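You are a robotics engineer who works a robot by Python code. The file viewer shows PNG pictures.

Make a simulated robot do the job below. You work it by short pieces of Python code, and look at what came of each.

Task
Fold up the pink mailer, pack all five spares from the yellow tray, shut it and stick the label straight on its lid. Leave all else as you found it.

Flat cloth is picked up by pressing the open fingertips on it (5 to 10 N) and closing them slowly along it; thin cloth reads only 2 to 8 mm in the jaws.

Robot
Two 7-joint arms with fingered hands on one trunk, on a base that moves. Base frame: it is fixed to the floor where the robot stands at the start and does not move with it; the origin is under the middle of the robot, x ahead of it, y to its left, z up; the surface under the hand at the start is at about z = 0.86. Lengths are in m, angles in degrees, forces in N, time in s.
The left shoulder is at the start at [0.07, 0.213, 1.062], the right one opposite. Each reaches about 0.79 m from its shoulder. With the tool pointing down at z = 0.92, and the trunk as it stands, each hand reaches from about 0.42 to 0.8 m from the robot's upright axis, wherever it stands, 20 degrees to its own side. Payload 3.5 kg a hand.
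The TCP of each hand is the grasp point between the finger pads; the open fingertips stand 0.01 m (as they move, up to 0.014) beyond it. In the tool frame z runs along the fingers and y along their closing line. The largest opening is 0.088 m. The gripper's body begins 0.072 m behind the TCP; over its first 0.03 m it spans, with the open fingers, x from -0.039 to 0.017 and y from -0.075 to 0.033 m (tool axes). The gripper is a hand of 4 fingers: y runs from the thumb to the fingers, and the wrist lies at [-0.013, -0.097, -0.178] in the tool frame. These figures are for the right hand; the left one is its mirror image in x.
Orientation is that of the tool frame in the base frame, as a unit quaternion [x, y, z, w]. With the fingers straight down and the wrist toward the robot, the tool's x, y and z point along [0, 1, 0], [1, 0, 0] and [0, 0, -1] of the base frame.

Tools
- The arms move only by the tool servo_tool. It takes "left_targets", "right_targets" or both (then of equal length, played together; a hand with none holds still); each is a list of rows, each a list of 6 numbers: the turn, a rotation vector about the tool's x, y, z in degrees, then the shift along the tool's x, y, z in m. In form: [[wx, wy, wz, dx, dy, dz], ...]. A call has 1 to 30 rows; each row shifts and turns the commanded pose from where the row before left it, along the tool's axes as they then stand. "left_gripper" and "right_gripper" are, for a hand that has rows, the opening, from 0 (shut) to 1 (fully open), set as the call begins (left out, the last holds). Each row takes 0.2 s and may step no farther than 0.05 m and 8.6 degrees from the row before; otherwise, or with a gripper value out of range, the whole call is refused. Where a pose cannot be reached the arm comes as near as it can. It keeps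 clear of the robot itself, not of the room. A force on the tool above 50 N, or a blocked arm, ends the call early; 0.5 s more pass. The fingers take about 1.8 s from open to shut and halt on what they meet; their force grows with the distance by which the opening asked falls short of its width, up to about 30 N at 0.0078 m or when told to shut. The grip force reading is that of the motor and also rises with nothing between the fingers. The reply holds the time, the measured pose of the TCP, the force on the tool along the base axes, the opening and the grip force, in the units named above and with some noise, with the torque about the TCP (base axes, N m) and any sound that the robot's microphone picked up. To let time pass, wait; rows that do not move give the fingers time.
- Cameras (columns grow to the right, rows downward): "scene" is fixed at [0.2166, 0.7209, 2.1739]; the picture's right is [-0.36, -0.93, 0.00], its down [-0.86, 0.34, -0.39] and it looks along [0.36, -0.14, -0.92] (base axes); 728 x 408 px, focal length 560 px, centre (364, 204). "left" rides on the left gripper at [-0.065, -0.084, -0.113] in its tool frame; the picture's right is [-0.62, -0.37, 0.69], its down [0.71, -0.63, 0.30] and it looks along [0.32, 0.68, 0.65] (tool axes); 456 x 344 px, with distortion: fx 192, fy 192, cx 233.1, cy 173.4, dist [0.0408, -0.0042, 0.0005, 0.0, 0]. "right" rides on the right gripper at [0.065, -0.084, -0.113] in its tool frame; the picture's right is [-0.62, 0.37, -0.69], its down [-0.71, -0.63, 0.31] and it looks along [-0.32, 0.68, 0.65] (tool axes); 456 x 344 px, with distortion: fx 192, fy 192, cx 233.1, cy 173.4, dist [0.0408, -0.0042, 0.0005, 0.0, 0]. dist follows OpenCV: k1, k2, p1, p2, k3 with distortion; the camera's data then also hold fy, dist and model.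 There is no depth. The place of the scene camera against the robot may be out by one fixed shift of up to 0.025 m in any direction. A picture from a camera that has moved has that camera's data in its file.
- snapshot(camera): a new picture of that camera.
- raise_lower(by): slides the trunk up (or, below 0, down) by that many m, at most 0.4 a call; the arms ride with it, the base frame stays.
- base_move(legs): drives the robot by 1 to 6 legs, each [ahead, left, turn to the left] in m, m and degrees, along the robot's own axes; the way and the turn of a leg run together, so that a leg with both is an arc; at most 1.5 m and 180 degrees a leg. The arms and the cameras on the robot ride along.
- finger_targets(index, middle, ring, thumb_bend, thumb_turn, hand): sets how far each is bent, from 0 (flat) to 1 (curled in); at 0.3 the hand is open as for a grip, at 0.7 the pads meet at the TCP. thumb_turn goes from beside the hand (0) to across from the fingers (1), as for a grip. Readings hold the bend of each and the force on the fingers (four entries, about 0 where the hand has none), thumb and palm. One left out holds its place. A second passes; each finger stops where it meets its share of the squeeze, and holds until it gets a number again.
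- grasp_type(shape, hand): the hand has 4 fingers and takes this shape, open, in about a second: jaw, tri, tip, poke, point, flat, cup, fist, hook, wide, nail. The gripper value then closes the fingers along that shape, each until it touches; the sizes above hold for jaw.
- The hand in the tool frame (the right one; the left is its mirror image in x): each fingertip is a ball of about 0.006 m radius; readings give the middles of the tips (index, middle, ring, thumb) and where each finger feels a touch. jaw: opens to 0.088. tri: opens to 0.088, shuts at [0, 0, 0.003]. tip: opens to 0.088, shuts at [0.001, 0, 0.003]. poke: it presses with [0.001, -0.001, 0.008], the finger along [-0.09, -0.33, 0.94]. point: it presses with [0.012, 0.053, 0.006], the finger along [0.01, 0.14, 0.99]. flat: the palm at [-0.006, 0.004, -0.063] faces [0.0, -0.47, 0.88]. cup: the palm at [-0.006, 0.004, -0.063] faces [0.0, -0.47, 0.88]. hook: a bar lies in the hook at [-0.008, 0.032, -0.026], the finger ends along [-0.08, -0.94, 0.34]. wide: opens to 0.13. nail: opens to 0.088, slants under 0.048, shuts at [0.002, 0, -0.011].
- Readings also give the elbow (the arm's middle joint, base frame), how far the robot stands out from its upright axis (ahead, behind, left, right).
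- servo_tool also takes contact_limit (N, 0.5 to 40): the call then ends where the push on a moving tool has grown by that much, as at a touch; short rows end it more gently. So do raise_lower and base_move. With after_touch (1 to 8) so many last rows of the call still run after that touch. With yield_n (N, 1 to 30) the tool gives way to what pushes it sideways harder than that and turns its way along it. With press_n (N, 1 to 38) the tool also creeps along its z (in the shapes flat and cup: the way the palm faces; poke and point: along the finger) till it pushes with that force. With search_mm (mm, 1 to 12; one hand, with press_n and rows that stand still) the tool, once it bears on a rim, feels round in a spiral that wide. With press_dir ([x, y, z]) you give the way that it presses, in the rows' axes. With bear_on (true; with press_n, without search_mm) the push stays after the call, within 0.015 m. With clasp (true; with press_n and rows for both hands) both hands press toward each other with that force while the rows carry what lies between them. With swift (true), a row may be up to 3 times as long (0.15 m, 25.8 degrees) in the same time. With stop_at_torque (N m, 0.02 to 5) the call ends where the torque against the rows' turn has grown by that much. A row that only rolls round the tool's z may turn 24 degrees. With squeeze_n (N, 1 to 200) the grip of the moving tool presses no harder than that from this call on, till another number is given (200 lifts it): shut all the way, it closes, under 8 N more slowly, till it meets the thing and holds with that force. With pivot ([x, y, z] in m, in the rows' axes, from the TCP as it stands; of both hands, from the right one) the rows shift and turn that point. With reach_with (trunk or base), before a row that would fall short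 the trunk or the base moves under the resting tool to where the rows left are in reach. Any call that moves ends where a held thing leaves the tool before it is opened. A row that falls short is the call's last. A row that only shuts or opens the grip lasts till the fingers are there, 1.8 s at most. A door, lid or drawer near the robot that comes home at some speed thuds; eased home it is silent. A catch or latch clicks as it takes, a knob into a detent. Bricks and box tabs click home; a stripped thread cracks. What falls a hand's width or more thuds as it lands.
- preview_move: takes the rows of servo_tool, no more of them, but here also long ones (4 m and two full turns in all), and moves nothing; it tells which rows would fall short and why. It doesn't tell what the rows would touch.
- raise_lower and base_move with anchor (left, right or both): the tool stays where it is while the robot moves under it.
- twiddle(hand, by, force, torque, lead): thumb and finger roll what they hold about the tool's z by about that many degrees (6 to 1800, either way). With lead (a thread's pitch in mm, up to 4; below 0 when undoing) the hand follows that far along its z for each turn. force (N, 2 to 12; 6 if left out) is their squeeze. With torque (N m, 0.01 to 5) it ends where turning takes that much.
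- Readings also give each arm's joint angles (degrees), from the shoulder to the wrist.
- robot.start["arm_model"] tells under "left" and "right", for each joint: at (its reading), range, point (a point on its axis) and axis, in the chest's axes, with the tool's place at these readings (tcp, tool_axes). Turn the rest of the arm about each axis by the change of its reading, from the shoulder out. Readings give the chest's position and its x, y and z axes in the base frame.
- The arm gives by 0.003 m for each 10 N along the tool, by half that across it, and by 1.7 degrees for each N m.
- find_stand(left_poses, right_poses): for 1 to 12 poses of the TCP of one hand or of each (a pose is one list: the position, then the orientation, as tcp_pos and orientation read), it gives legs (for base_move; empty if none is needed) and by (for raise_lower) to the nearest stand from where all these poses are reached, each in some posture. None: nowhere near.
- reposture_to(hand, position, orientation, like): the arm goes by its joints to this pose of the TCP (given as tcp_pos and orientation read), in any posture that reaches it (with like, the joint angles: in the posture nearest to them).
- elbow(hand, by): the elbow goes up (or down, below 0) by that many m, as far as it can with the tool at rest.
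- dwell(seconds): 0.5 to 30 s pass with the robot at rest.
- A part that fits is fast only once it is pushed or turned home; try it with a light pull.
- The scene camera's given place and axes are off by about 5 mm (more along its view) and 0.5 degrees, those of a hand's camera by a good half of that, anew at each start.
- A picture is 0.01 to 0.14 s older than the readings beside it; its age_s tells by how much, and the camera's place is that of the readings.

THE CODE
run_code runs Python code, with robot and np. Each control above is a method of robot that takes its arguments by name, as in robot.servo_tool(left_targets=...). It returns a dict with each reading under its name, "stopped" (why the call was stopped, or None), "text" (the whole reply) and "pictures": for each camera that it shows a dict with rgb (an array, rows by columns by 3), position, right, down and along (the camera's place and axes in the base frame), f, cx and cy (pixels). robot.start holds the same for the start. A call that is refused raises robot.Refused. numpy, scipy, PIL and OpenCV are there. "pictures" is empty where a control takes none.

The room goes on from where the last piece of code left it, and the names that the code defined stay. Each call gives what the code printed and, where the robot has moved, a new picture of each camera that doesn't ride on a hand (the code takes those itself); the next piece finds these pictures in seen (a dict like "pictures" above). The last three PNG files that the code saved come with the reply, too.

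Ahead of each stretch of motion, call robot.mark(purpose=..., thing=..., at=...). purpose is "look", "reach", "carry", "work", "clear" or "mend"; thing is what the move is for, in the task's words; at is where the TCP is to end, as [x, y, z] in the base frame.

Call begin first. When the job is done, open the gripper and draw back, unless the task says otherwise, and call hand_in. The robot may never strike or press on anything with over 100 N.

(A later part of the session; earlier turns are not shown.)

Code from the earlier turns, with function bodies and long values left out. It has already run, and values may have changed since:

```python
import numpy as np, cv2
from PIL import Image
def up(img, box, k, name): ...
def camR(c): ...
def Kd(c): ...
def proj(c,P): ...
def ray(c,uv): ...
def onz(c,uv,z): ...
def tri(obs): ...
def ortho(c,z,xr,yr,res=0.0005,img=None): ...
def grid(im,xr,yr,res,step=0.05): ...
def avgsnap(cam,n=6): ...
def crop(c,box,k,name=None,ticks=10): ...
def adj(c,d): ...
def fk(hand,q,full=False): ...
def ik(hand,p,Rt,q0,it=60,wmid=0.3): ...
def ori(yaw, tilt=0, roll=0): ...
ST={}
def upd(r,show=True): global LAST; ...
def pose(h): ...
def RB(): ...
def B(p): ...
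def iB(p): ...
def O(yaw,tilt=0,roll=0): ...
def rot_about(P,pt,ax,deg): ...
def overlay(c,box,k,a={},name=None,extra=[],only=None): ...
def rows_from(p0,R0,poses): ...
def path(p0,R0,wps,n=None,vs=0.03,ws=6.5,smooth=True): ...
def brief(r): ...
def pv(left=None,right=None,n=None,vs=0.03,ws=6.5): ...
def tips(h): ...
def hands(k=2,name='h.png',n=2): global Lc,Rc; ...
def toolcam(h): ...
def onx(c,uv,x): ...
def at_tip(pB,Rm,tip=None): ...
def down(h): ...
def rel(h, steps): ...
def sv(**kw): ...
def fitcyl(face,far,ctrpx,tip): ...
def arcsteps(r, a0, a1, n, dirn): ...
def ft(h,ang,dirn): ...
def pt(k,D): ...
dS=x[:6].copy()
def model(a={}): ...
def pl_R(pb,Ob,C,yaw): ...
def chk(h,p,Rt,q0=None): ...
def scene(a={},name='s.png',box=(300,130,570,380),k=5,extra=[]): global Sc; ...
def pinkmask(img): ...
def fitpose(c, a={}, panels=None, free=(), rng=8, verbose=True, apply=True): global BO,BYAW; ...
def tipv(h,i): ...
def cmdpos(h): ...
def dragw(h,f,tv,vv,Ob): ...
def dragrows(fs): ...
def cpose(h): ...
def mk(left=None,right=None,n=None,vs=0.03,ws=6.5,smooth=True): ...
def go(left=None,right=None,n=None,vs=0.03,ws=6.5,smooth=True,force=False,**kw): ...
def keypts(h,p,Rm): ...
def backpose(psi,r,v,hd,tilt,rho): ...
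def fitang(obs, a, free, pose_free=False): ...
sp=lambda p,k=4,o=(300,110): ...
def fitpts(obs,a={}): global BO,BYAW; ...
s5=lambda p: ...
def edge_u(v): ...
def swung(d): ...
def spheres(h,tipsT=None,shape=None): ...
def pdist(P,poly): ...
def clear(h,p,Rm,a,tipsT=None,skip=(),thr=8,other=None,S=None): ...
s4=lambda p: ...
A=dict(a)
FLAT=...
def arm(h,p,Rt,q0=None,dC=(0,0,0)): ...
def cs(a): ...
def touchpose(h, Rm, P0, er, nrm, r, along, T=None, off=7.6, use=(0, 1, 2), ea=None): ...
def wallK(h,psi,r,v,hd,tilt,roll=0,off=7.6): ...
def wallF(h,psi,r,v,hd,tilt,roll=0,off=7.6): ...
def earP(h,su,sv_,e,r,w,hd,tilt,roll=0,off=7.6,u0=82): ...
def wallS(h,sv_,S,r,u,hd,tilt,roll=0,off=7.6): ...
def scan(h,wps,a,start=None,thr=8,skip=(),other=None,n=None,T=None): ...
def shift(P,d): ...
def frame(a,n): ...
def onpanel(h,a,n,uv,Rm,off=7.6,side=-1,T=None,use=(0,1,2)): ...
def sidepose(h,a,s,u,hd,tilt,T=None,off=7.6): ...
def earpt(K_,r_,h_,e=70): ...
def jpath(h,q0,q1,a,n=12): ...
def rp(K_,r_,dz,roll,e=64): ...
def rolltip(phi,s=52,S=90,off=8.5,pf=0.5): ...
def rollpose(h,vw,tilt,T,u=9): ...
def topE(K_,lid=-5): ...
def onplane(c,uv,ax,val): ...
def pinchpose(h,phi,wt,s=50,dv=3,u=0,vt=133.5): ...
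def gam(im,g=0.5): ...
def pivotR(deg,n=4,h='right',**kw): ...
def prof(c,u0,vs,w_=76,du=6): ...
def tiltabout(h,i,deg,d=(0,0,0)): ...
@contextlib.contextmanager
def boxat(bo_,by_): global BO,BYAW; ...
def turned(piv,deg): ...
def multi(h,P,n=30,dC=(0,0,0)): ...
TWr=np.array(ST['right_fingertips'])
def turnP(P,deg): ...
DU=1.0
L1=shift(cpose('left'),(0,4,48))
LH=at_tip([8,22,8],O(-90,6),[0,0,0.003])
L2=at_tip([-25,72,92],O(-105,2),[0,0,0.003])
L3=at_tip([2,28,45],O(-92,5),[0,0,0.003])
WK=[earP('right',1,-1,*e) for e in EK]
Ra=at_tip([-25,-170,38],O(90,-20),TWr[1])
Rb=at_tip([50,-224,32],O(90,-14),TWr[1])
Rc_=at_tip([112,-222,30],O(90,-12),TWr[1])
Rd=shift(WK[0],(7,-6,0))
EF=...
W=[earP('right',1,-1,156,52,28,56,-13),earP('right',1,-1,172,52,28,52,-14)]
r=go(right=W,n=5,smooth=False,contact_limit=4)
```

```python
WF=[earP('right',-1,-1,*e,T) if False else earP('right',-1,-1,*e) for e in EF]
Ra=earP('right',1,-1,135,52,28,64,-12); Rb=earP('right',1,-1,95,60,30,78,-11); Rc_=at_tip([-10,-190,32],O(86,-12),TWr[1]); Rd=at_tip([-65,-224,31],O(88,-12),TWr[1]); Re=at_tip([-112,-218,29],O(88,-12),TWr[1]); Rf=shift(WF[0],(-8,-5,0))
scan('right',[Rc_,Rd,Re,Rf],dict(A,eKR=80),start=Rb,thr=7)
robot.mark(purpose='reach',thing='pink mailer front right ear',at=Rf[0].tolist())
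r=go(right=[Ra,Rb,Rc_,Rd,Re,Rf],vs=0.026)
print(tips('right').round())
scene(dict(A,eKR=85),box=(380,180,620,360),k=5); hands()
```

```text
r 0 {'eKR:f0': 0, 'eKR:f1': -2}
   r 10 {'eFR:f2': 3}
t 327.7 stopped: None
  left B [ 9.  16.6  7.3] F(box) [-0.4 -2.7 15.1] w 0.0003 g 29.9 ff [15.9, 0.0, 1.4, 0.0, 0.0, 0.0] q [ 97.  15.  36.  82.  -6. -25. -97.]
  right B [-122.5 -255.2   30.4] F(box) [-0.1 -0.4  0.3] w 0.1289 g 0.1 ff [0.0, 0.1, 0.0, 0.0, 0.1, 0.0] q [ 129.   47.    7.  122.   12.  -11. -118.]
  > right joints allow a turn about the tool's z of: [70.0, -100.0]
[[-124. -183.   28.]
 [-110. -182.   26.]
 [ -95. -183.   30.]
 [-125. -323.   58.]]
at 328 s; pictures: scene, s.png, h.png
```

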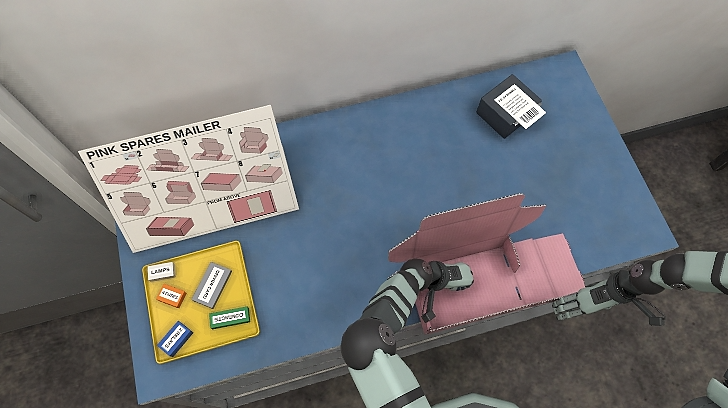

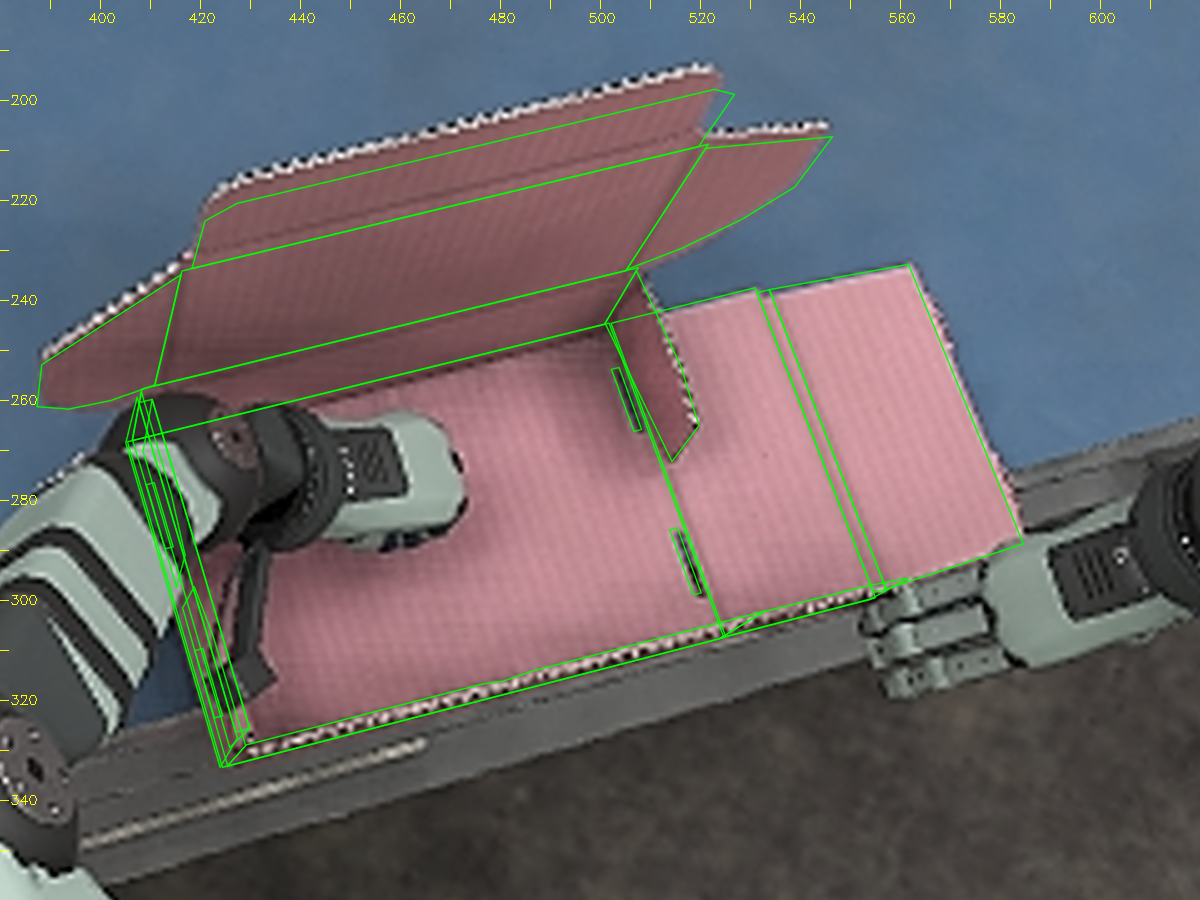

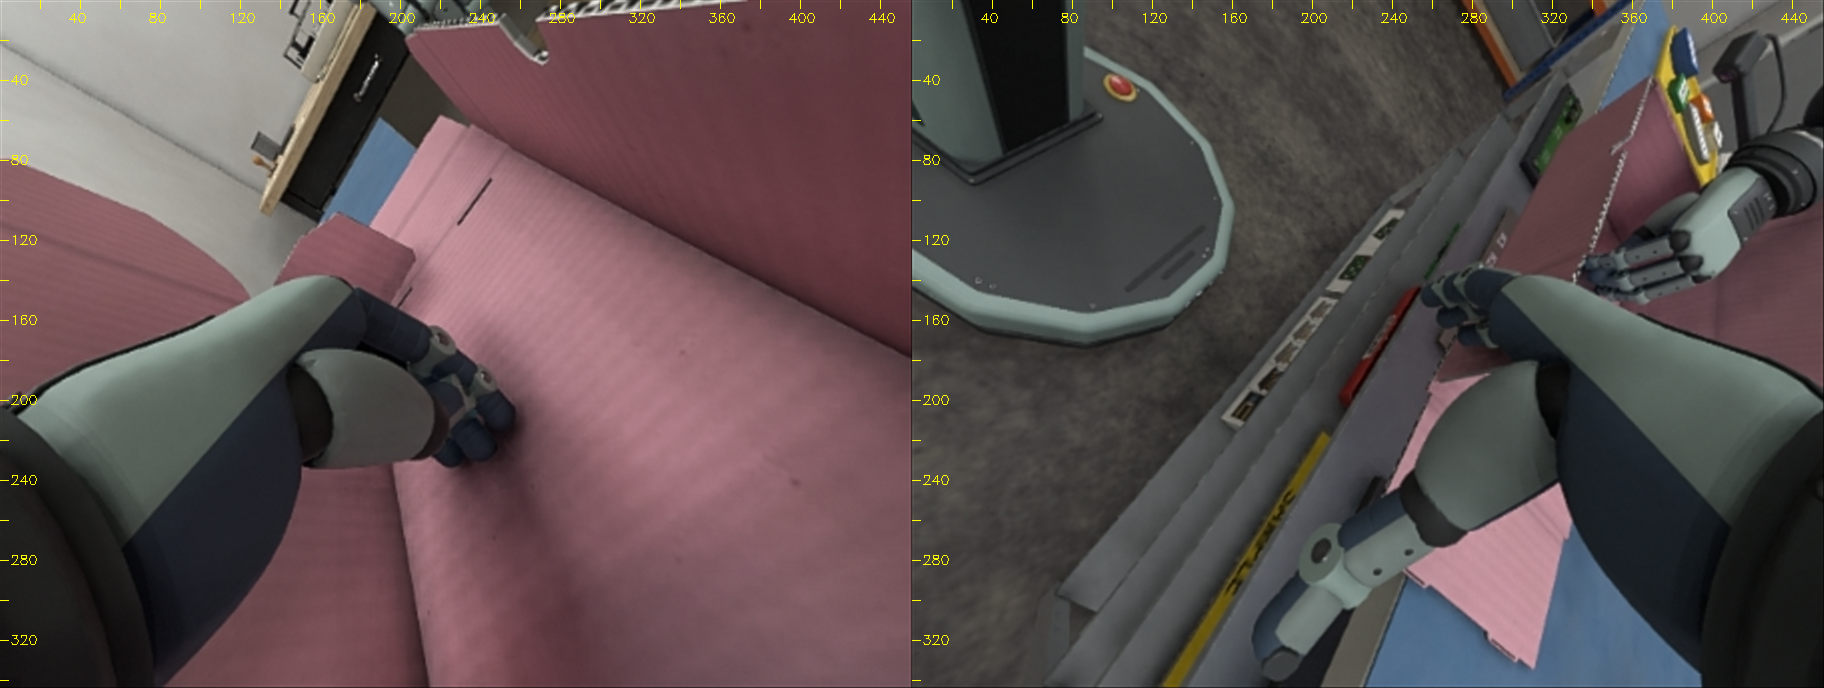

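```python
Lc=avgsnap('left',4); a=dict(A,eKR=85,K=85,lid=0.5)
im1=overlay(Lc,(100,40,280,180),6,a); im2=crop(Lc,(100,40,280,180),6)
Image.fromarray(np.hstack([im1,im2])).save('l.png')
Sc=adj(avgsnap('scene',6),dS); im1=overlay(Sc,(470,185,560,285),9,a); im2=crop(Sc,(470,185,560,285),9); Image.fromarray(np.hstack([im1,im2])).save('s.png')
```

```text
at 328 s; pictures: s.png
```

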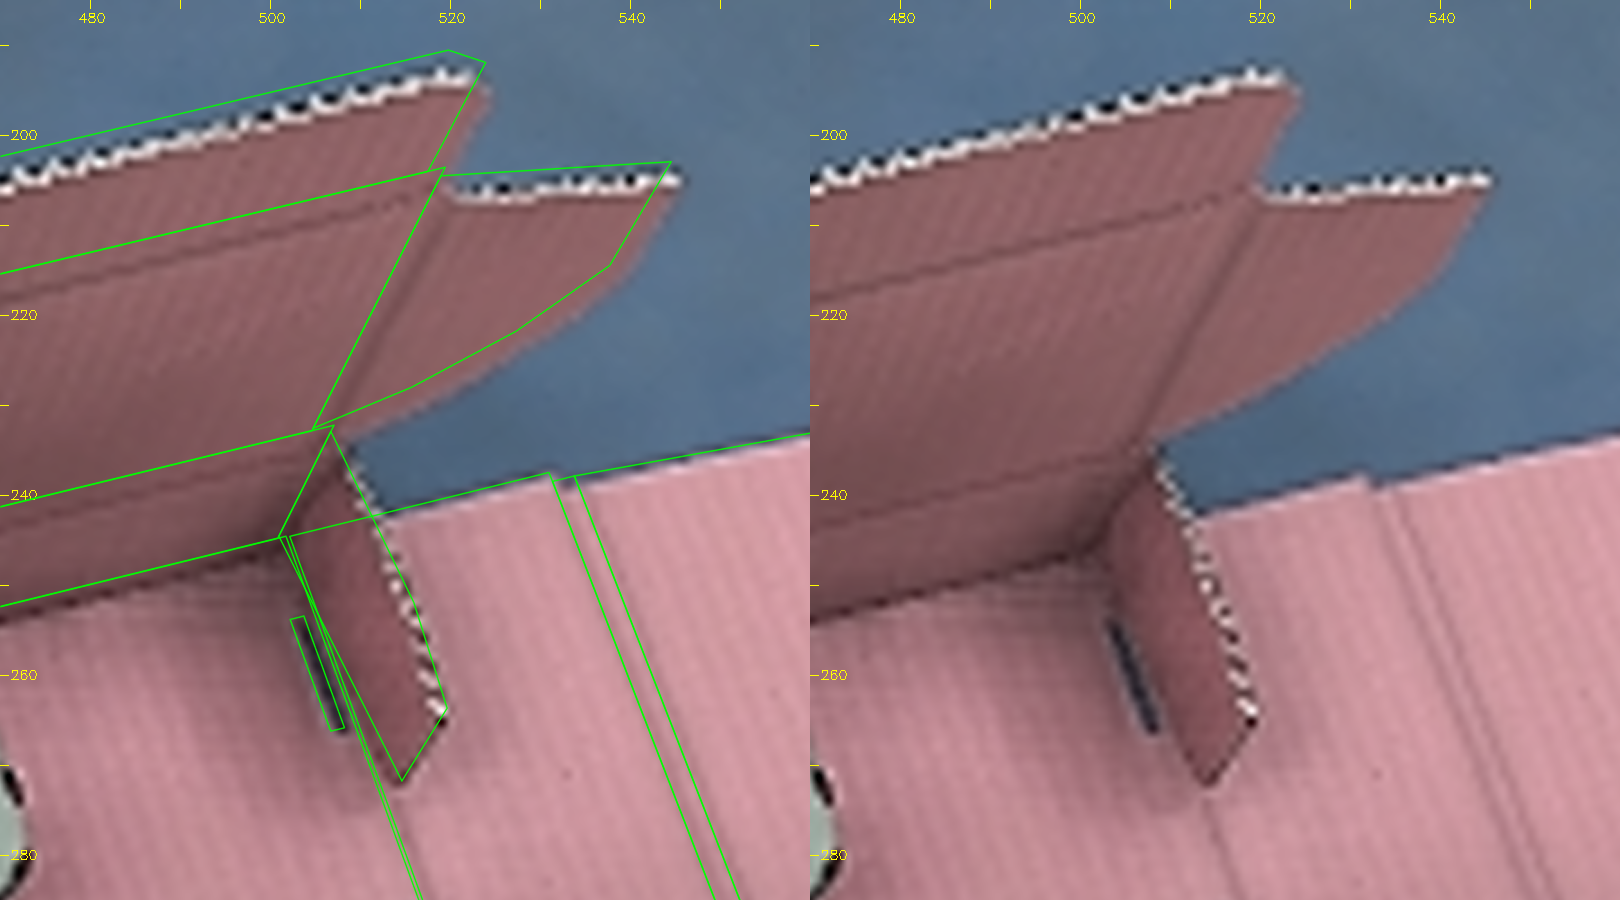

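```python
a=dict(A,eKR=85,K=86.5,lid=0)
im1=overlay(Lc,(120,60,260,170),6,a); im2=crop(Lc,(120,60,260,170),6)
Image.fromarray(np.hstack([im1,im2])).save('l2.png')
```

```text
at 328 s; pictures: l2.png
```

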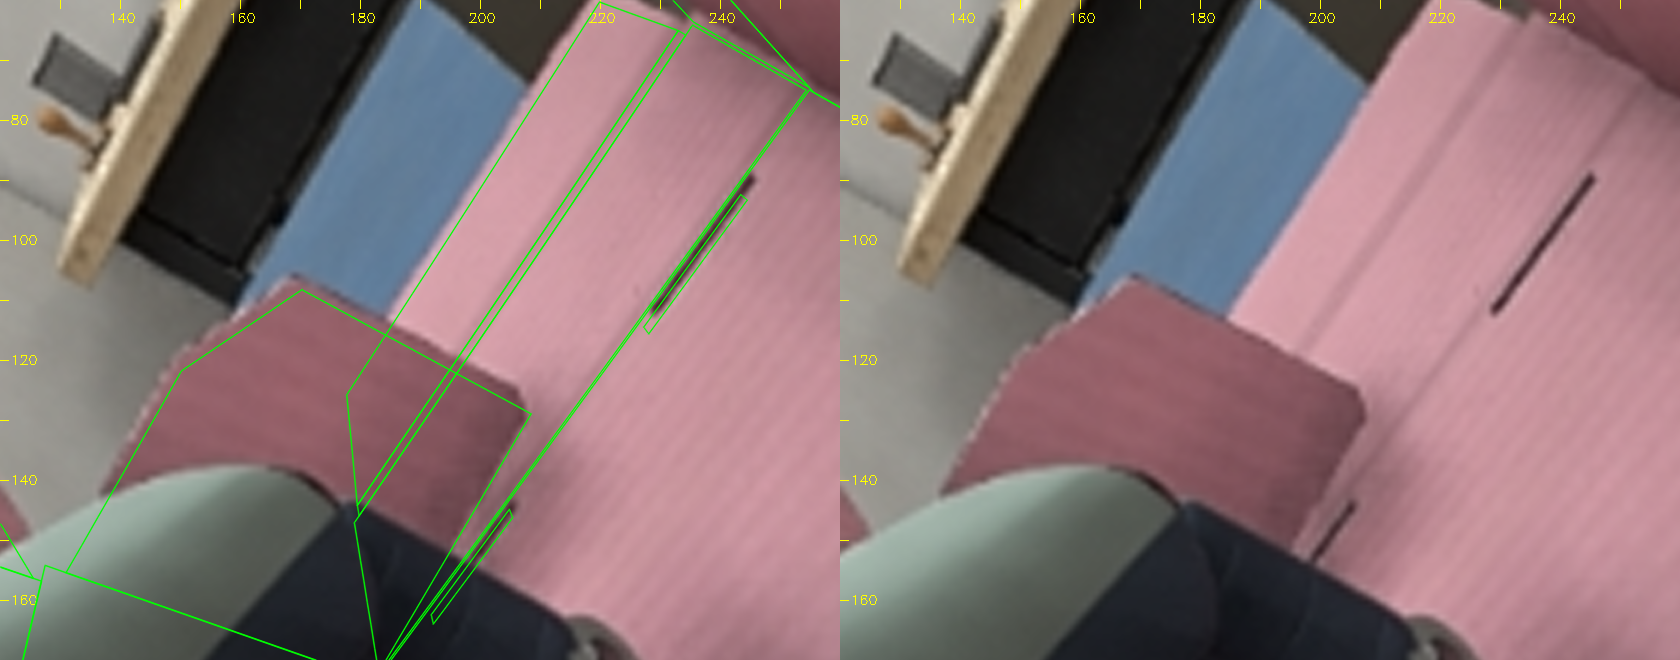

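```python
A.update(eKR=85,K=85.7,lid=1.5)
EF=[(0,58,26,88,-12),(25,57,25,86,-12),(55,55,24,88,-11),(85,54,22,92,-10),(115,54,20,98,-10),(142,55,18,104,-12),(160,56,16,108,-14)]
WF=[earP('right',-1,-1,*e) for e in EF]
robot.mark(purpose='work',thing='pink mailer front right ear',at=WF[-1][0].tolist())
r=go(right=WF,vs=0.018,ws=5)
print(tips('right').round())
scene(dict(A,eFR=160),box=(380,180,620,360),k=5); hands()
```

```text
t 330.4 stopped: None
  left B [ 9.1 16.7  7.3] F(box) [-1.2 -4.4 16.5] w 0.0003 g 30.4 ff [16.9, 0.0, 1.6, 0.0, 0.0, 0.1] q [ 97.  15.  36.  82.  -6. -25. -97.]
  right B [ -27.9 -139.3   20.6] F(box) [ 1.  -0.7  0.9] w 0.1296 g 0.1 ff [0.8, 0.0, 0.0, 0.0, 0.0, 0.0] q [ 113.   20.   25.   98.   11.  -26. -116.]
  > right joints allow a turn about the tool's z of: [220.0, -80.0]
[[ -55.  -73.   15.]
 [ -42.  -70.   13.]
 [ -29.  -63.   16.]
 [  -8. -202.   51.]]
at 330 s; pictures: scene, s.png, h.png
```

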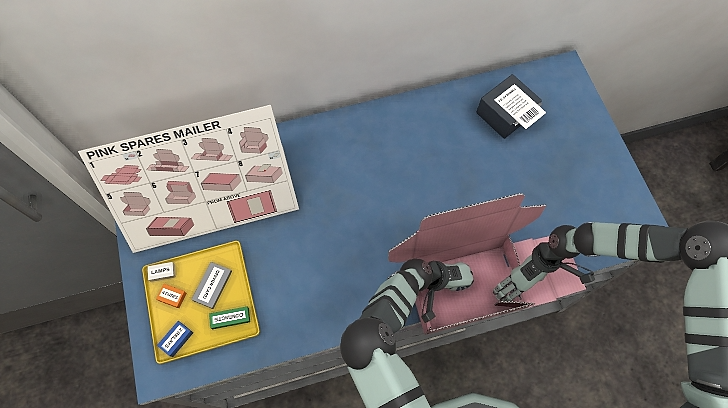

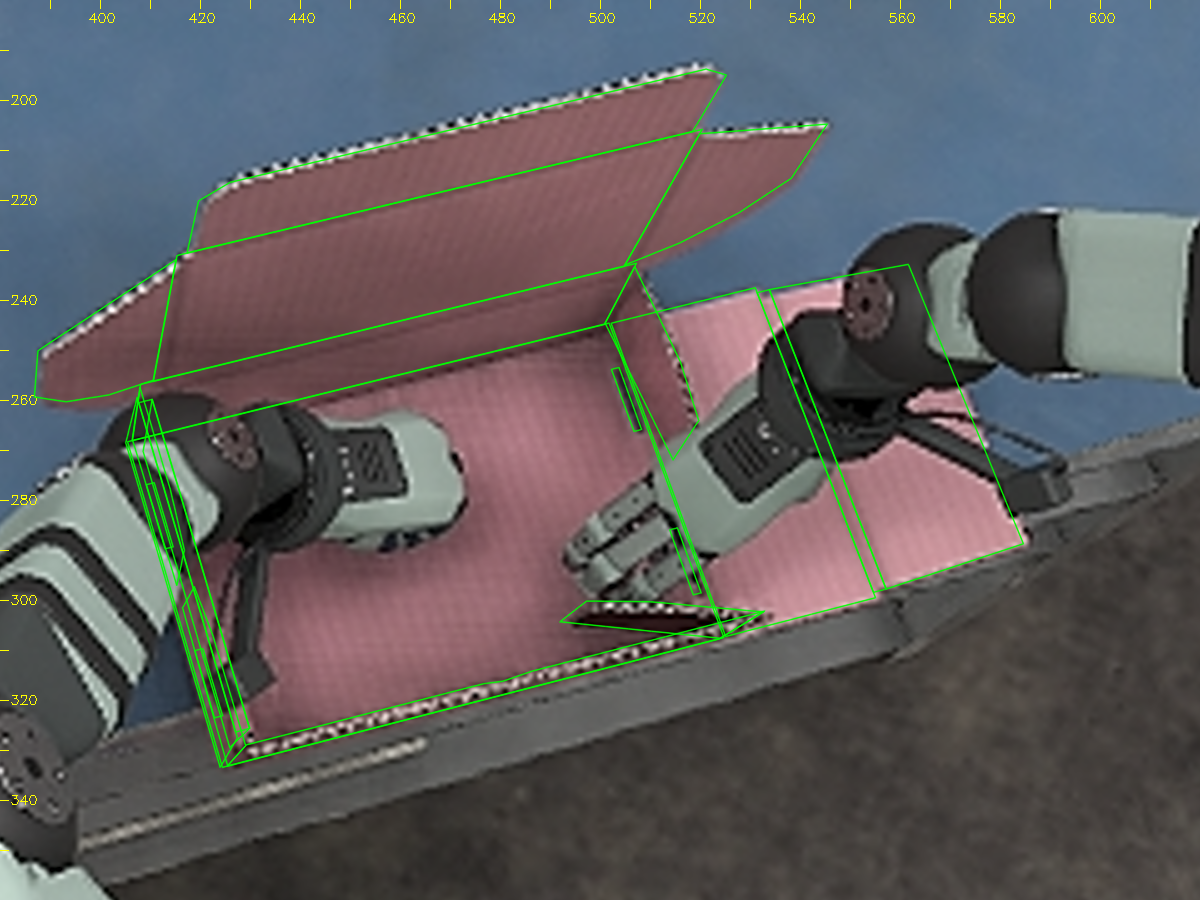

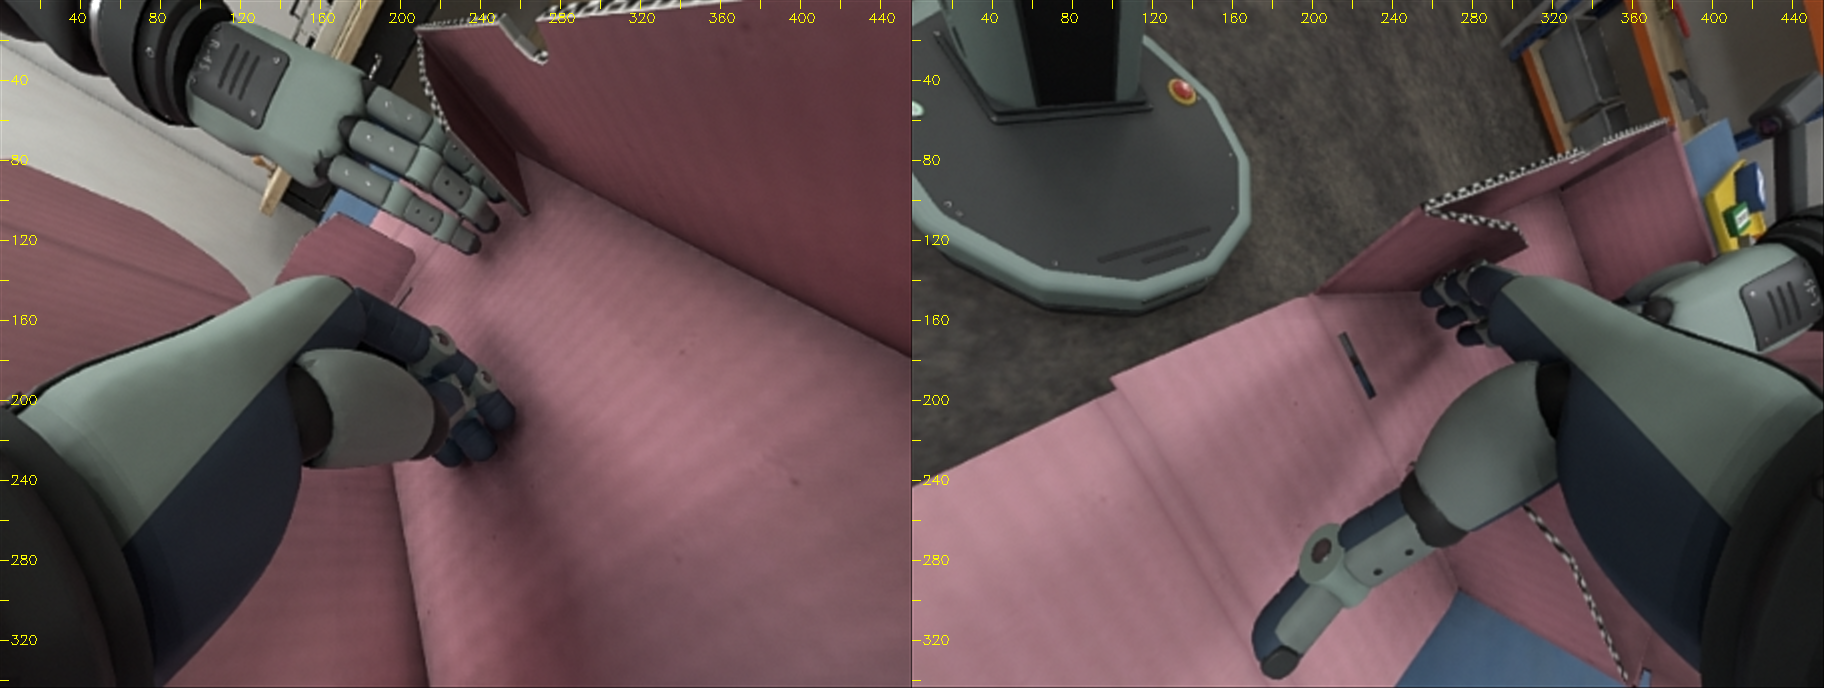

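```python
TWr=np.array(ST['right_fingertips'])
F1=earP('right',-1,-1,169,56,16,109,-14)
F2=earP('right',-1,-1,135,55,20,102,-12); F3=earP('right',-1,-1,95,52,28,94,-11)
K1=at_tip([-15,-160,38],O(94,-12),TWr[1]); K2=at_tip([60,-168,42],O(98,-12),TWr[1]); K3=at_tip([104,-150,48],O(103,-12),TWr[0])
a=dict(A,eFR=85)
def Kp(psi,r=52,v=-110,off=7.6): 
    c,s=cs(psi); return touchpose('right',O(106,-10),np.array([81.5+DU,0,0]),np.array([c,0,s]),np.array([s,0,-c]),r,[0,v,0],off=off,use=(0,))
K4=Kp(85.7,off=14); K5=Kp(90.5)
scan('right',[F2,F3],dict(A,eFR=160),start=F1,thr=6,skip=('eFR',))
scan('right',[K1,K2,K3,K4],a,start=F3,thr=9)
print(clear('right',*K5,dict(a,K=90.5),thr=14))
print(iB(K4[0]+K4[1]@TWr[0]),iB(K5[0]+K5[1]@TWr[0]))
print(robot.preview_move(**mk(right=[F1,F2,F3,K1,K2,K3,K4,K5]))['text'])
```

```text
r 0 {'eFR:f1': 4, 'eFR:f2': 4}
   r 7 {'dR:f1': 8}
   r 11 {'K:f0': 7, 'lid:f0': 8, 'dR:f0': 8}
{'K:f0': 2, 'K:f1': 14, 'lid:f0': 3, 'eKR:f0': 6, 'dR:f0': 4, 'dR:palm': 9}
[ 100.3595 -110.       50.8039] [  89.6459 -110.       52.0643]
every row is in reach
right fingertips at the last pose, as now bent (base frame): [[0.493, 0.242, 0.915], [0.507, 0.244, 0.913], [0.521, 0.247, 0.916], [0.517, 0.105, 0.939]]
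at 330 s; pictures: scene
```

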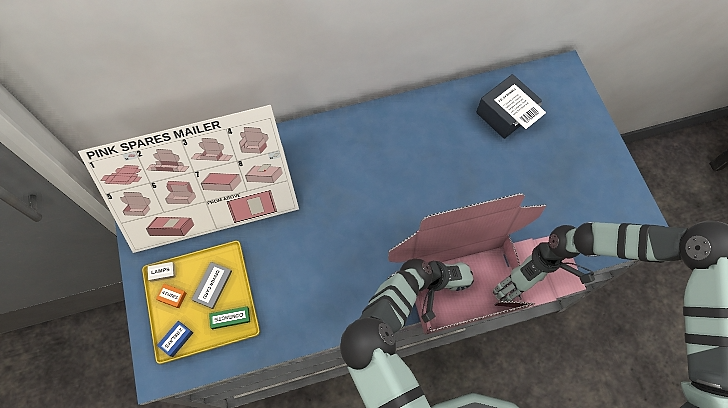

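```python
K2=at_tip([60,-182,40],O(98,-12),TWr[1]); K3=at_tip([108,-162,46],O(104,-11),TWr[0])
robot.mark(purpose='work',thing='pink mailer front right ear',at=F1[0].tolist())
r=go(right=[F1],n=2,smooth=False); print(tips('right').round())
robot.mark(purpose='reach',thing='pink mailer back wall',at=K4[0].tolist())
r=go(right=[F2,F3,K1,K2,K3,K4],vs=0.026); print(tips('right').round())
robot.mark(purpose='work',thing='pink mailer back wall',at=K5[0].tolist())
r=go(right=[K5],n=4,smooth=False,contact_limit=8); print(tips('right').round())
scene(dict(A,eFR=85,K=90),box=(380,180,620,360),k=5); hands()
```

```text
t 331.2 stopped: None
  left B [ 9.1 16.7  7.3] F(box) [-1.6 -3.  15.7] w 0.0003 g 30.2 ff [16.5, 0.0, 1.4, 0.0, 0.0, 0.1] q [ 97.  15.  36.  82.  -6. -25. -97.]
  right B [ -36.1 -134.3   21.1] F(box) [ 0.1 -0.3 -1. ] w 0.1296 g 0.0 ff [0.7, 0.0, 0.1, 0.0, 0.0, 0.1] q [ 113.   20.   25.  100.   11.  -25. -115.]
  > right joints allow a turn about the tool's z of: [310.0, -80.0]
[[ -64.  -69.   17.]
 [ -50.  -65.   14.]
 [ -38.  -58.   17.]
 [ -16. -197.   51.]]
t 334.5 stopped: None
  left B [ 9.1 16.8  7.3] F(box) [-1.1 -3.9 15. ] w 0.0003 g 30.0 ff [16.3, 0.0, 1.6, 0.0, 0.0, 0.0] q [ 97.  15.  36.  82.  -6. -25. -97.]
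  right B [ 124.3 -177.5   49.7] F(box) [-0.2 -0.1  0.1] w 0.1292 g 0.1 ff [0.1, 0.1, 0.1, 0.1, 0.0, 0.0] q [  97.   13.   25.   44.    2.  -64. -114.]
  > right joints allow a turn about the tool's z of: [180.0, -10.0]
[[  99. -111.   51.]
 [ 113. -107.   48.]
 [ 126. -101.   51.]
 [ 144. -243.   74.]]
t 335.7 stopped: None
  left B [ 9.1 16.7  7.3] F(box) [-0.7 -3.1 14.9] w 0.0003 g 30.3 ff [16.4, 0.0, 1.8, 0.0, 0.0, 0.0] q [ 97.  15.  36.  82.  -6. -25. -97.]
  right B [ 115.7 -178.2   51.8] F(box) [ 1.1  0.9 -2. ] w 0.1291 g 0.0 ff [1.8, 0.1, 0.0, 0.1, 0.0, 0.0] q [ 100.   15.   24.   51.    2.  -60. -114.]
  > right joints allow a turn about the tool's z of: [180.0, -20.0]
[[  92. -111.   51.]
 [ 105. -108.   50.]
 [ 118. -102.   53.]
 [ 135. -244.   77.]]
at 336 s; pictures: scene, s.png, h.png
```

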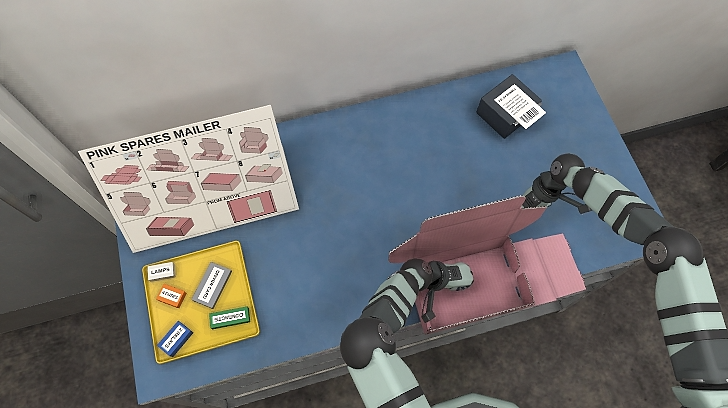

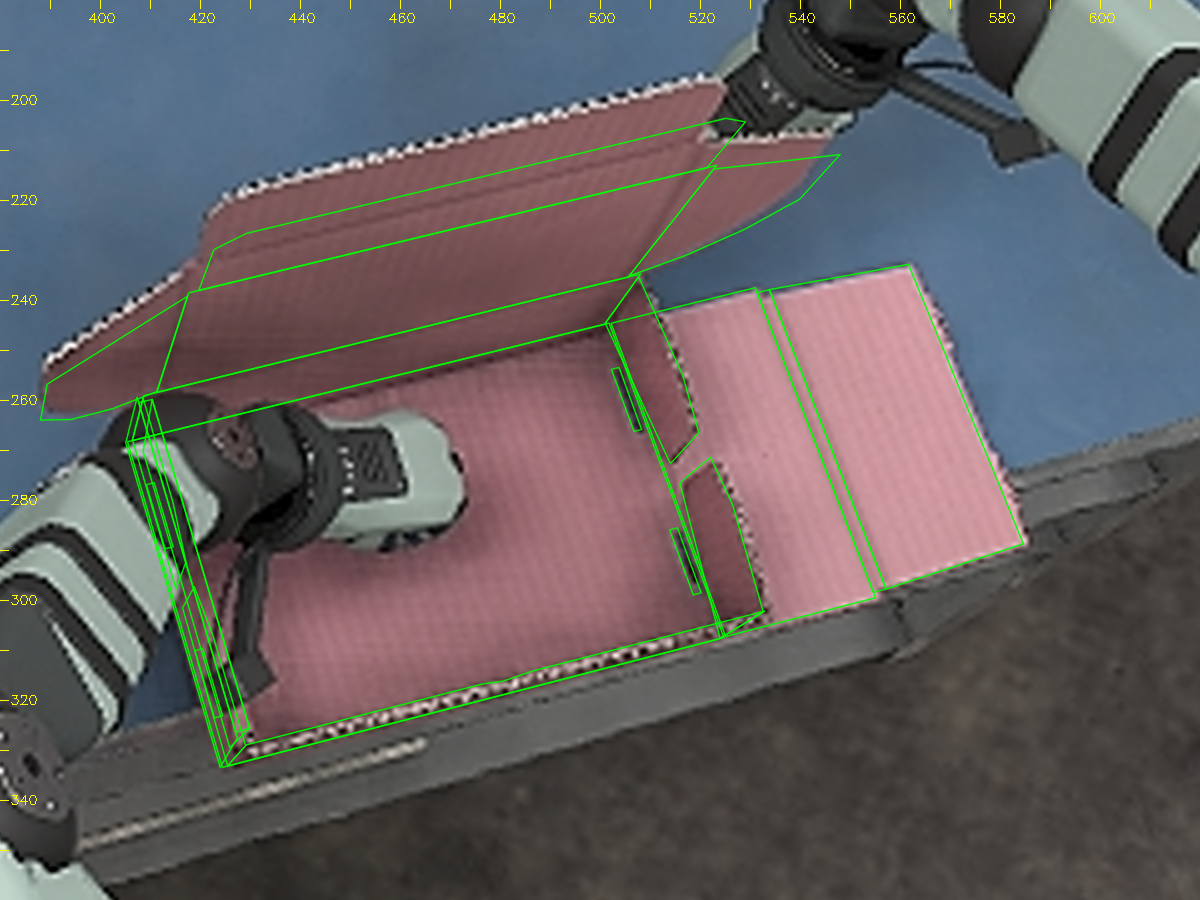

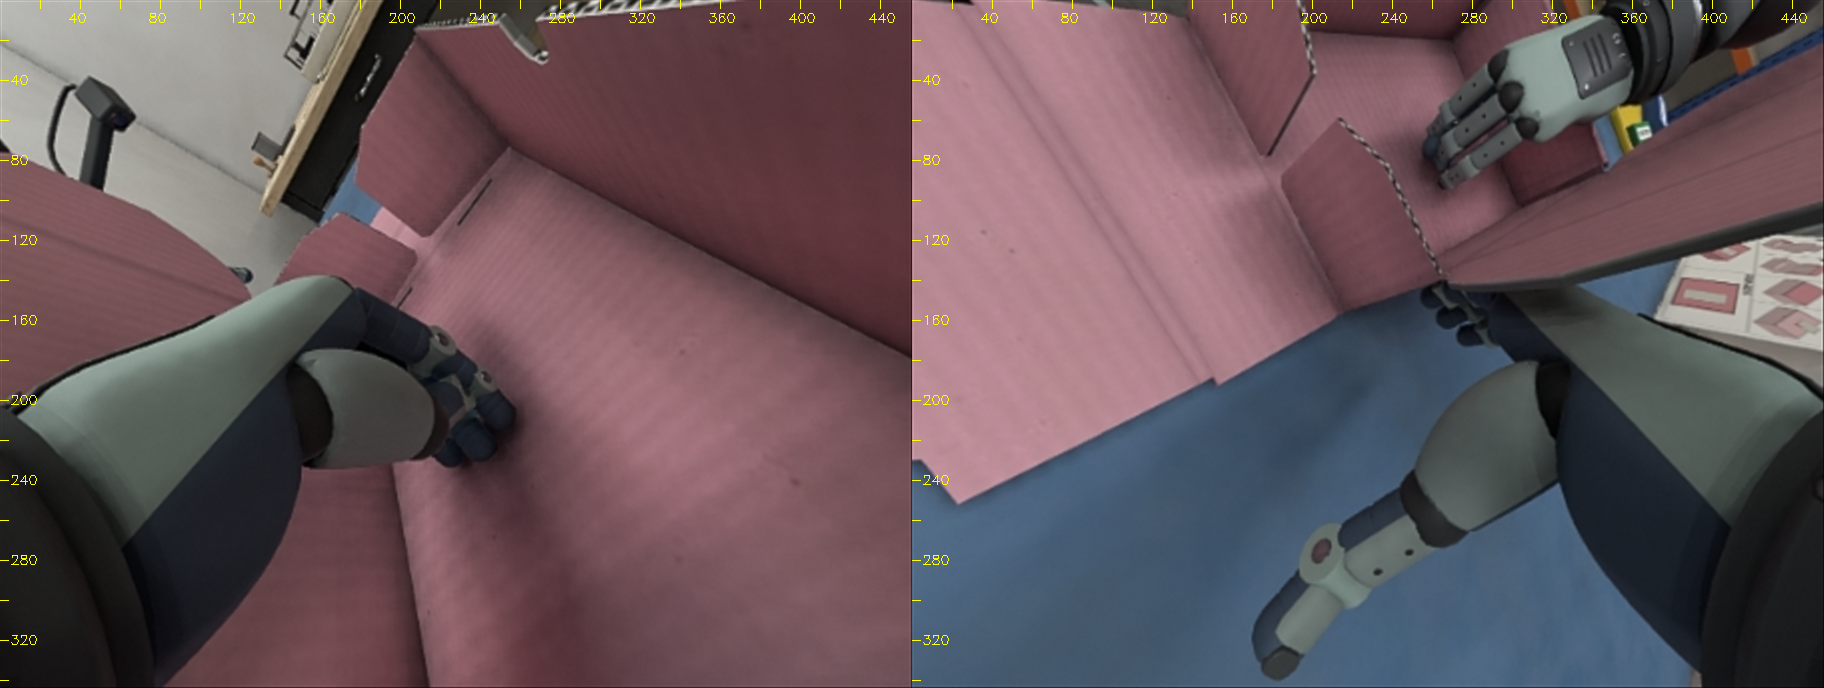

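```python
A.update(eFR=85)
P=shift(cpose('right'),(-4.5,0,0))
robot.mark(purpose='work',thing='pink mailer back wall',at=P[0].tolist())
r=go(right=[P],n=3,smooth=False,contact_limit=8); print(tips('right').round(1))
scene(dict(A,K=89),box=(380,180,620,360),k=5)
Rc=avgsnap('right',3); overlay(Rc,(130,0,330,200),6,dict(A,K=89),name='r.png');
```

```text
t 336.7 stopped: None
  left B [ 9.1 16.7  7.2] F(box) [-1.7 -2.7 16.6] w 0.0003 g 30.0 ff [16.2, 0.0, 2.0, 0.1, 0.0, 0.0] q [ 97.  15.  36.  82.  -6. -25. -97.]
  right B [ 110.9 -178.3   52.3] F(box) [ 1.9 -0.9 -0.9] w 0.1298 g 0.1 ff [2.3, 0.0, 0.1, 0.1, 0.0, 0.1] q [ 101.   15.   24.   54.    2.  -59. -114.]
  > right joints allow a turn about the tool's z of: [180.0, -20.0]
[[  86.9 -110.8   50.9]
 [ 100.  -107.7   49.9]
 [ 112.9 -101.7   53. ]
 [ 128.8 -242.8   77.8]]
at 337 s; pictures: scene, s.png, r.png
```

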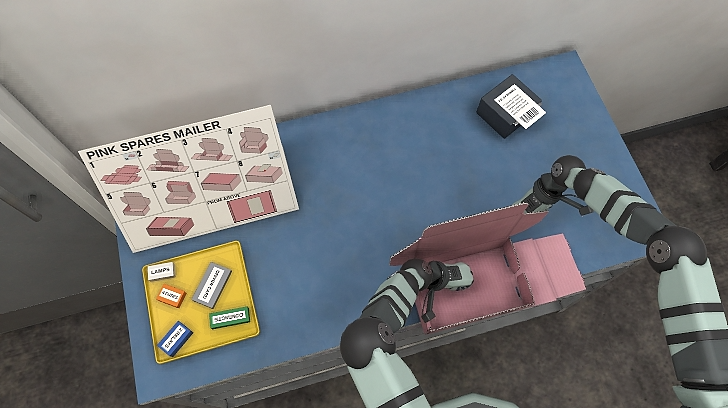

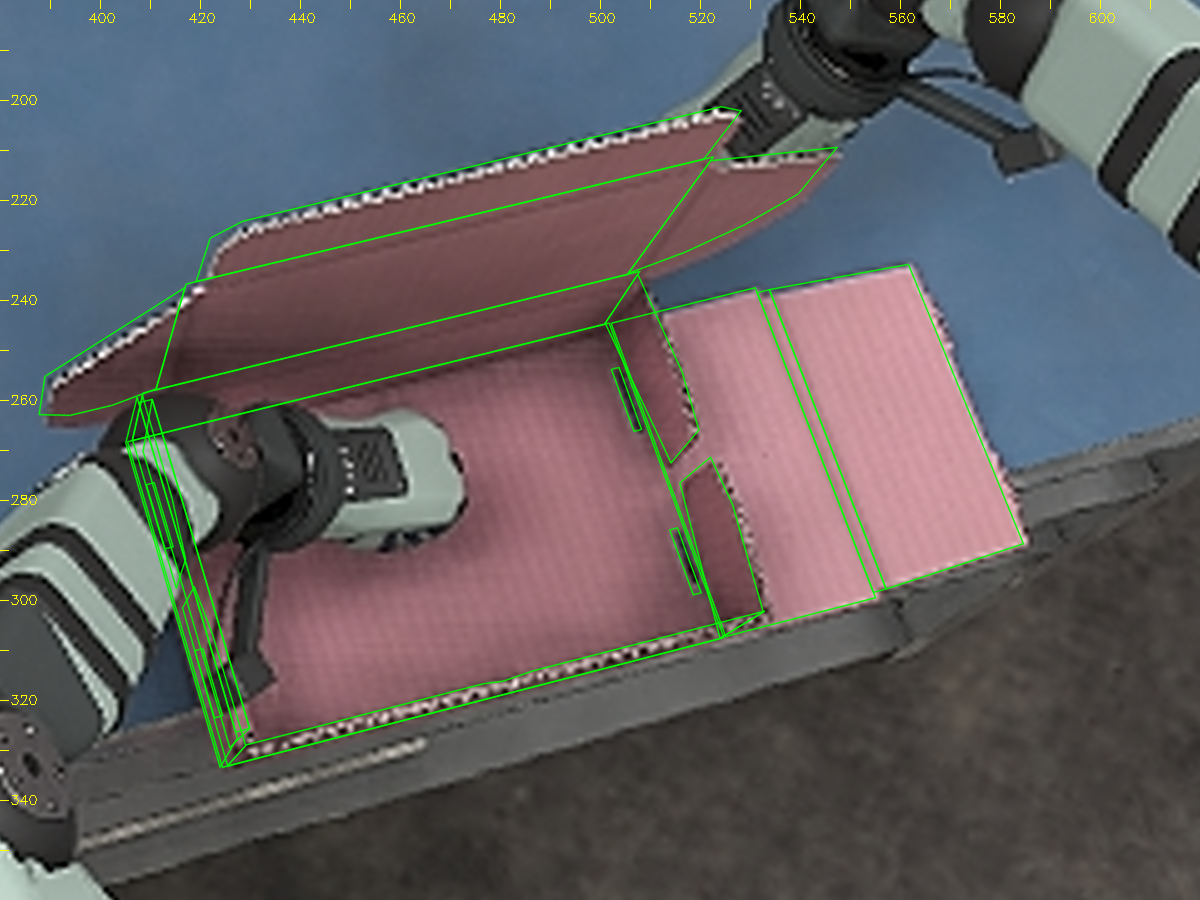

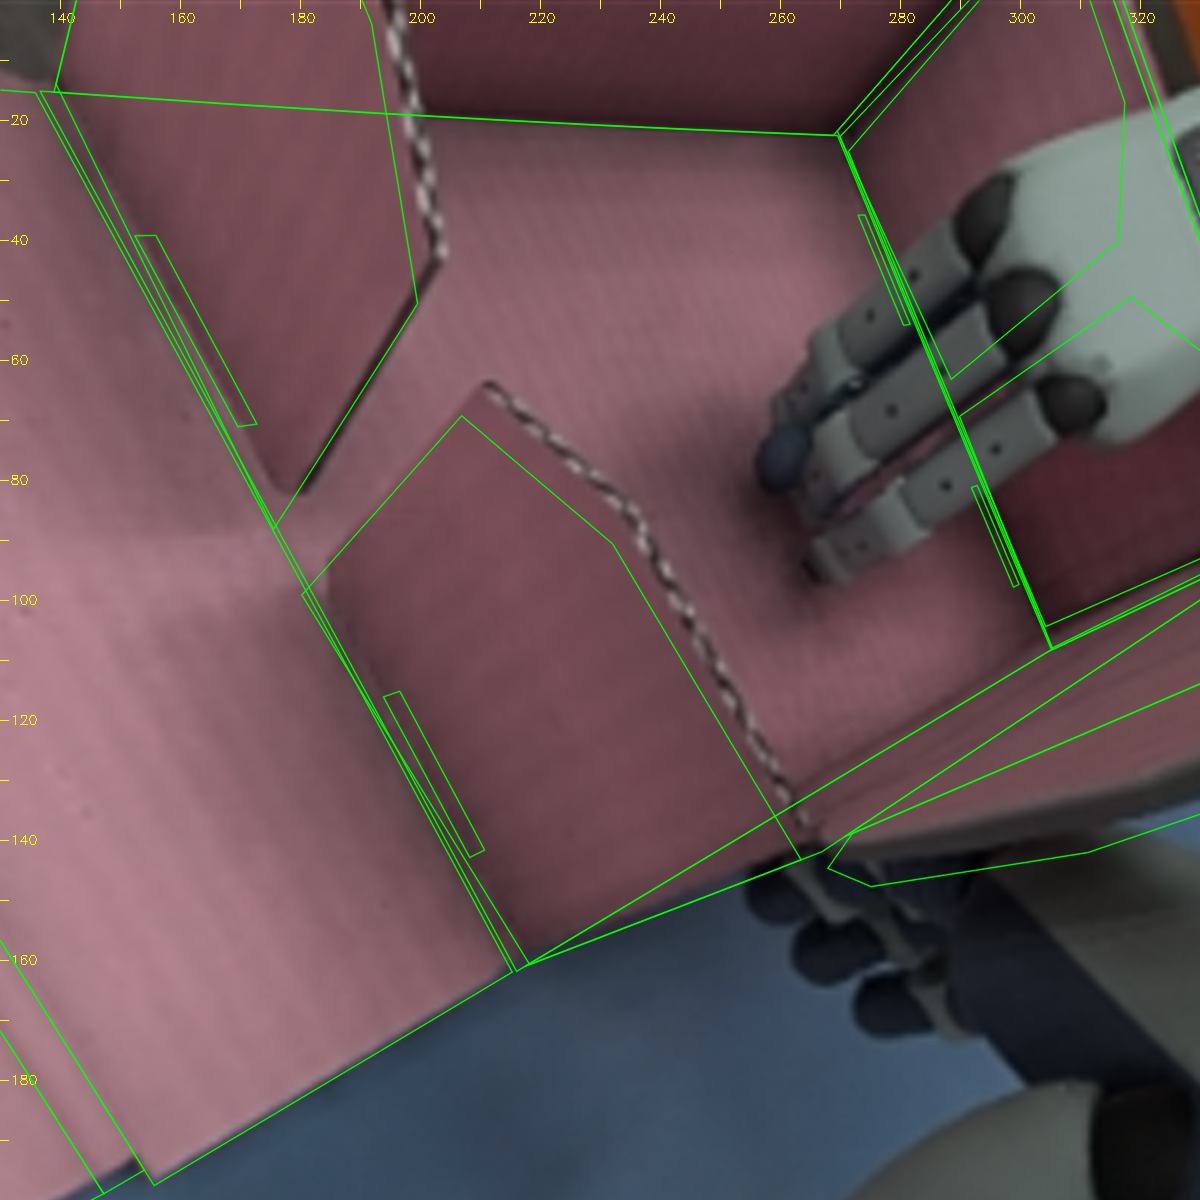

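```python
A.update(K=89.5,lid=1.5)
FR=FLAT['right']
HK=at_tip([-57,-250,-13],O(42,34),FR[2]); PRE=shift(HK,(-36,-16,0))
T1=at_tip([104,-160,48],O(103,-11),TWr[0]); T2=at_tip([50,-215,52],O(90,-10),TWr[1]); T3=at_tip([-50,-255,48],O(66,2),TWr[1]); T4=at_tip([-112,-268,18],O(48,24),TWr[1])
scan('right',[T1,T2,T3,T4,PRE],A,thr=9)
print('hook'); scan('right',[HK],A,start=PRE,thr=6,T=FR)
print(iB(HK[0]+FR@HK[1].T).round(),iB(PRE[0]+FR@PRE[1].T).round())
SPR=[(12,40,-62,42,32),(25,40,-55,44,28),(40,42,-42,50,24),(55,44,-25,60,22),(70,46,-10,73,22),(88,48,0,88,25)]
WS=[sidepose('right',dict(A,SR=S),s,u,hd,ti,T=FR) for S,s,u,hd,ti in SPR]
for sp_,P in zip(SPR,WS): print(sp_,iB(P[0]+FR@P[1].T).round().tolist(),clear('right',*P,dict(A,SR=sp_[0]),tipsT=FR,thr=8,other=('left',)+pose('left')))
print(robot.preview_move(**mk(right=[T1,T2,T3,T4,PRE,HK]+WS,vs=0.04,ws=8))['text'])
```

```text
r 0 {'K:f0': 6, 'eKR:f0': 6, 'dR:f0': 8}
hook
   r 0 {'IR:f2': 5}
   r 1 {'IR:f1': 2, 'IR:f2': -1}
[[ -82. -222.  -13.]
 [ -63. -231.  -14.]
 [ -57. -250.  -13.]
 [-161. -305. -108.]] [[-118. -238.  -13.]
 [ -99. -247.  -14.]
 [ -93. -266.  -13.]
 [-197. -321. -108.]]
(12, 40, -62, 42, 32) [[-68.0, -243.0, 17.0], [-49.0, -252.0, 16.0], [-43.0, -271.0, 17.0], [-150.0, -328.0, -73.0]] {'IR:f0': 1, 'IR:f1': -1, 'IR:f2': 3}
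(25, 40, -55, 44, 28) [[-57.0, -239.0, 44.0], [-38.0, -248.0, 43.0], [-31.0, -267.0, 45.0], [-140.0, -331.0, -38.0]] {'IR:f0': 1, 'IR:f1': 4}
(40, 42, -42, 50, 24) [[-43.0, -226.0, 74.0], [-24.0, -233.0, 72.0], [-14.0, -251.0, 74.0], [-120.0, -331.0, 1.0]] {'IR:f0': 1, 'IR:f1': 7}
(55, 44, -25, 60, 22) [[-28.0, -205.0, 100.0], [-8.0, -208.0, 97.0], [4.0, -224.0, 100.0], [-87.0, -323.0, 31.0]] {'IR:f0': 1, 'IR:f1': 5}
(70, 46, -10, 73, 22) [[-21.0, -178.0, 120.0], [0.0, -177.0, 117.0], [15.0, -189.0, 120.0], [-51.0, -306.0, 51.0]] {'IR:f0': 1, 'IR:f1': 1}
(88, 48, 0, 88, 25) [[-18.0, -145.0, 132.0], [2.0, -138.0, 130.0], [20.0, -147.0, 133.0], [-14.0, -273.0, 57.0]] {'IR:f0': 8, 'IR:f1': 1}
every row is in reach
right fingertips at the last pose, as now bent (base frame): [[0.386, 0.214, 0.982], [0.4, 0.213, 0.982], [0.414, 0.21, 0.984], [0.369, 0.087, 0.923]]
at 337 s; pictures: scene
```

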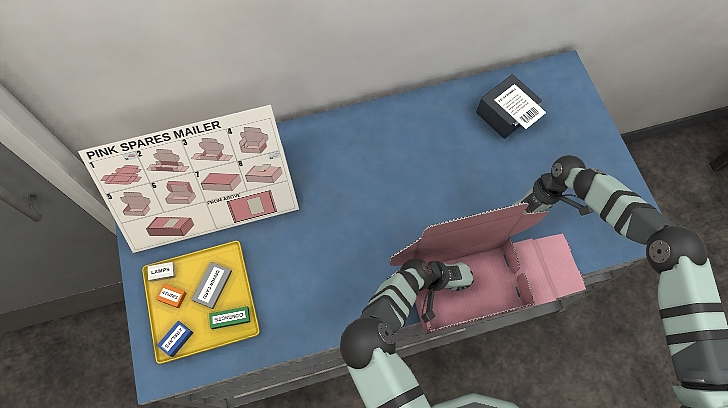

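```python
HK=shift(HK,(0,0,-2)); PRE=shift(HK,(-36,-16,0))
T0=shift(cpose('right'),(9,-10,0))
robot.mark(purpose='reach',thing='pink mailer right side panel',at=PRE[0].tolist())
r=go(right=[T0,T1,T2,T3,T4,PRE],vs=0.034,ws=7.5)
r=upd(robot.finger_targets(index=0,middle=0,ring=0,hand='right'),False); brief(r)
print(np.array(ST['right_fingertips']),tips('right').round(),iB(ST['right_elbow']).round())
scene(A,box=(380,180,660,380),k=4); hands()
```

```text
t 340.4 stopped: None
  left B [ 9.1 16.7  7.2] F(box) [-0.2 -3.4 15.4] w 0.0003 g 30.2 ff [15.8, 0.0, 2.2, 0.0, 0.0, 0.0] q [ 97.  15.  36.  81.  -6. -25. -97.]
  right B [-152.5 -284.   -78.8] F(box) [ 0.3 -0.1  0.7] w 0.1297 g 0.1 ff [0.0, 0.0, 0.0, 0.0, 0.1, 0.0] q [ 152.  111.  -38.   99.  -23.  -28. -136.]
  > right joints allow a turn about the tool's z of: [130.0, -40.0]
t 341.6 stopped: None
  left B [ 9.1 16.8  7.2] F(box) [-0.9 -3.7 15.5] w 0.0003 g 29.7 ff [15.9, 0.0, 2.1, 0.1, 0.0, 0.0] q [ 97.  15.  36.  81.  -6. -25. -97.]
  right B [-152.5 -284.2  -78.5] F(box) [-0.3  0.7  0.1] w 0.1366 g 0.1 ff [0.0, 0.0, 0.1, 0.1, 0.0, 0.1] q [ 152.  111.  -38.   99.  -23.  -28. -136.]
[[ 0.0098  0.0791 -0.0203]
 [-0.0091  0.0818 -0.0093]
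 [-0.0269  0.0829 -0.0205]
 [-0.0002 -0.0713 -0.0127]] [[-119. -240.  -17.]
 [-100. -249.  -25.]
 [ -92. -265.  -15.]
 [-201. -329. -108.]] [-428. -487.  250.]
at 342 s; pictures: scene, s.png, h.png
```

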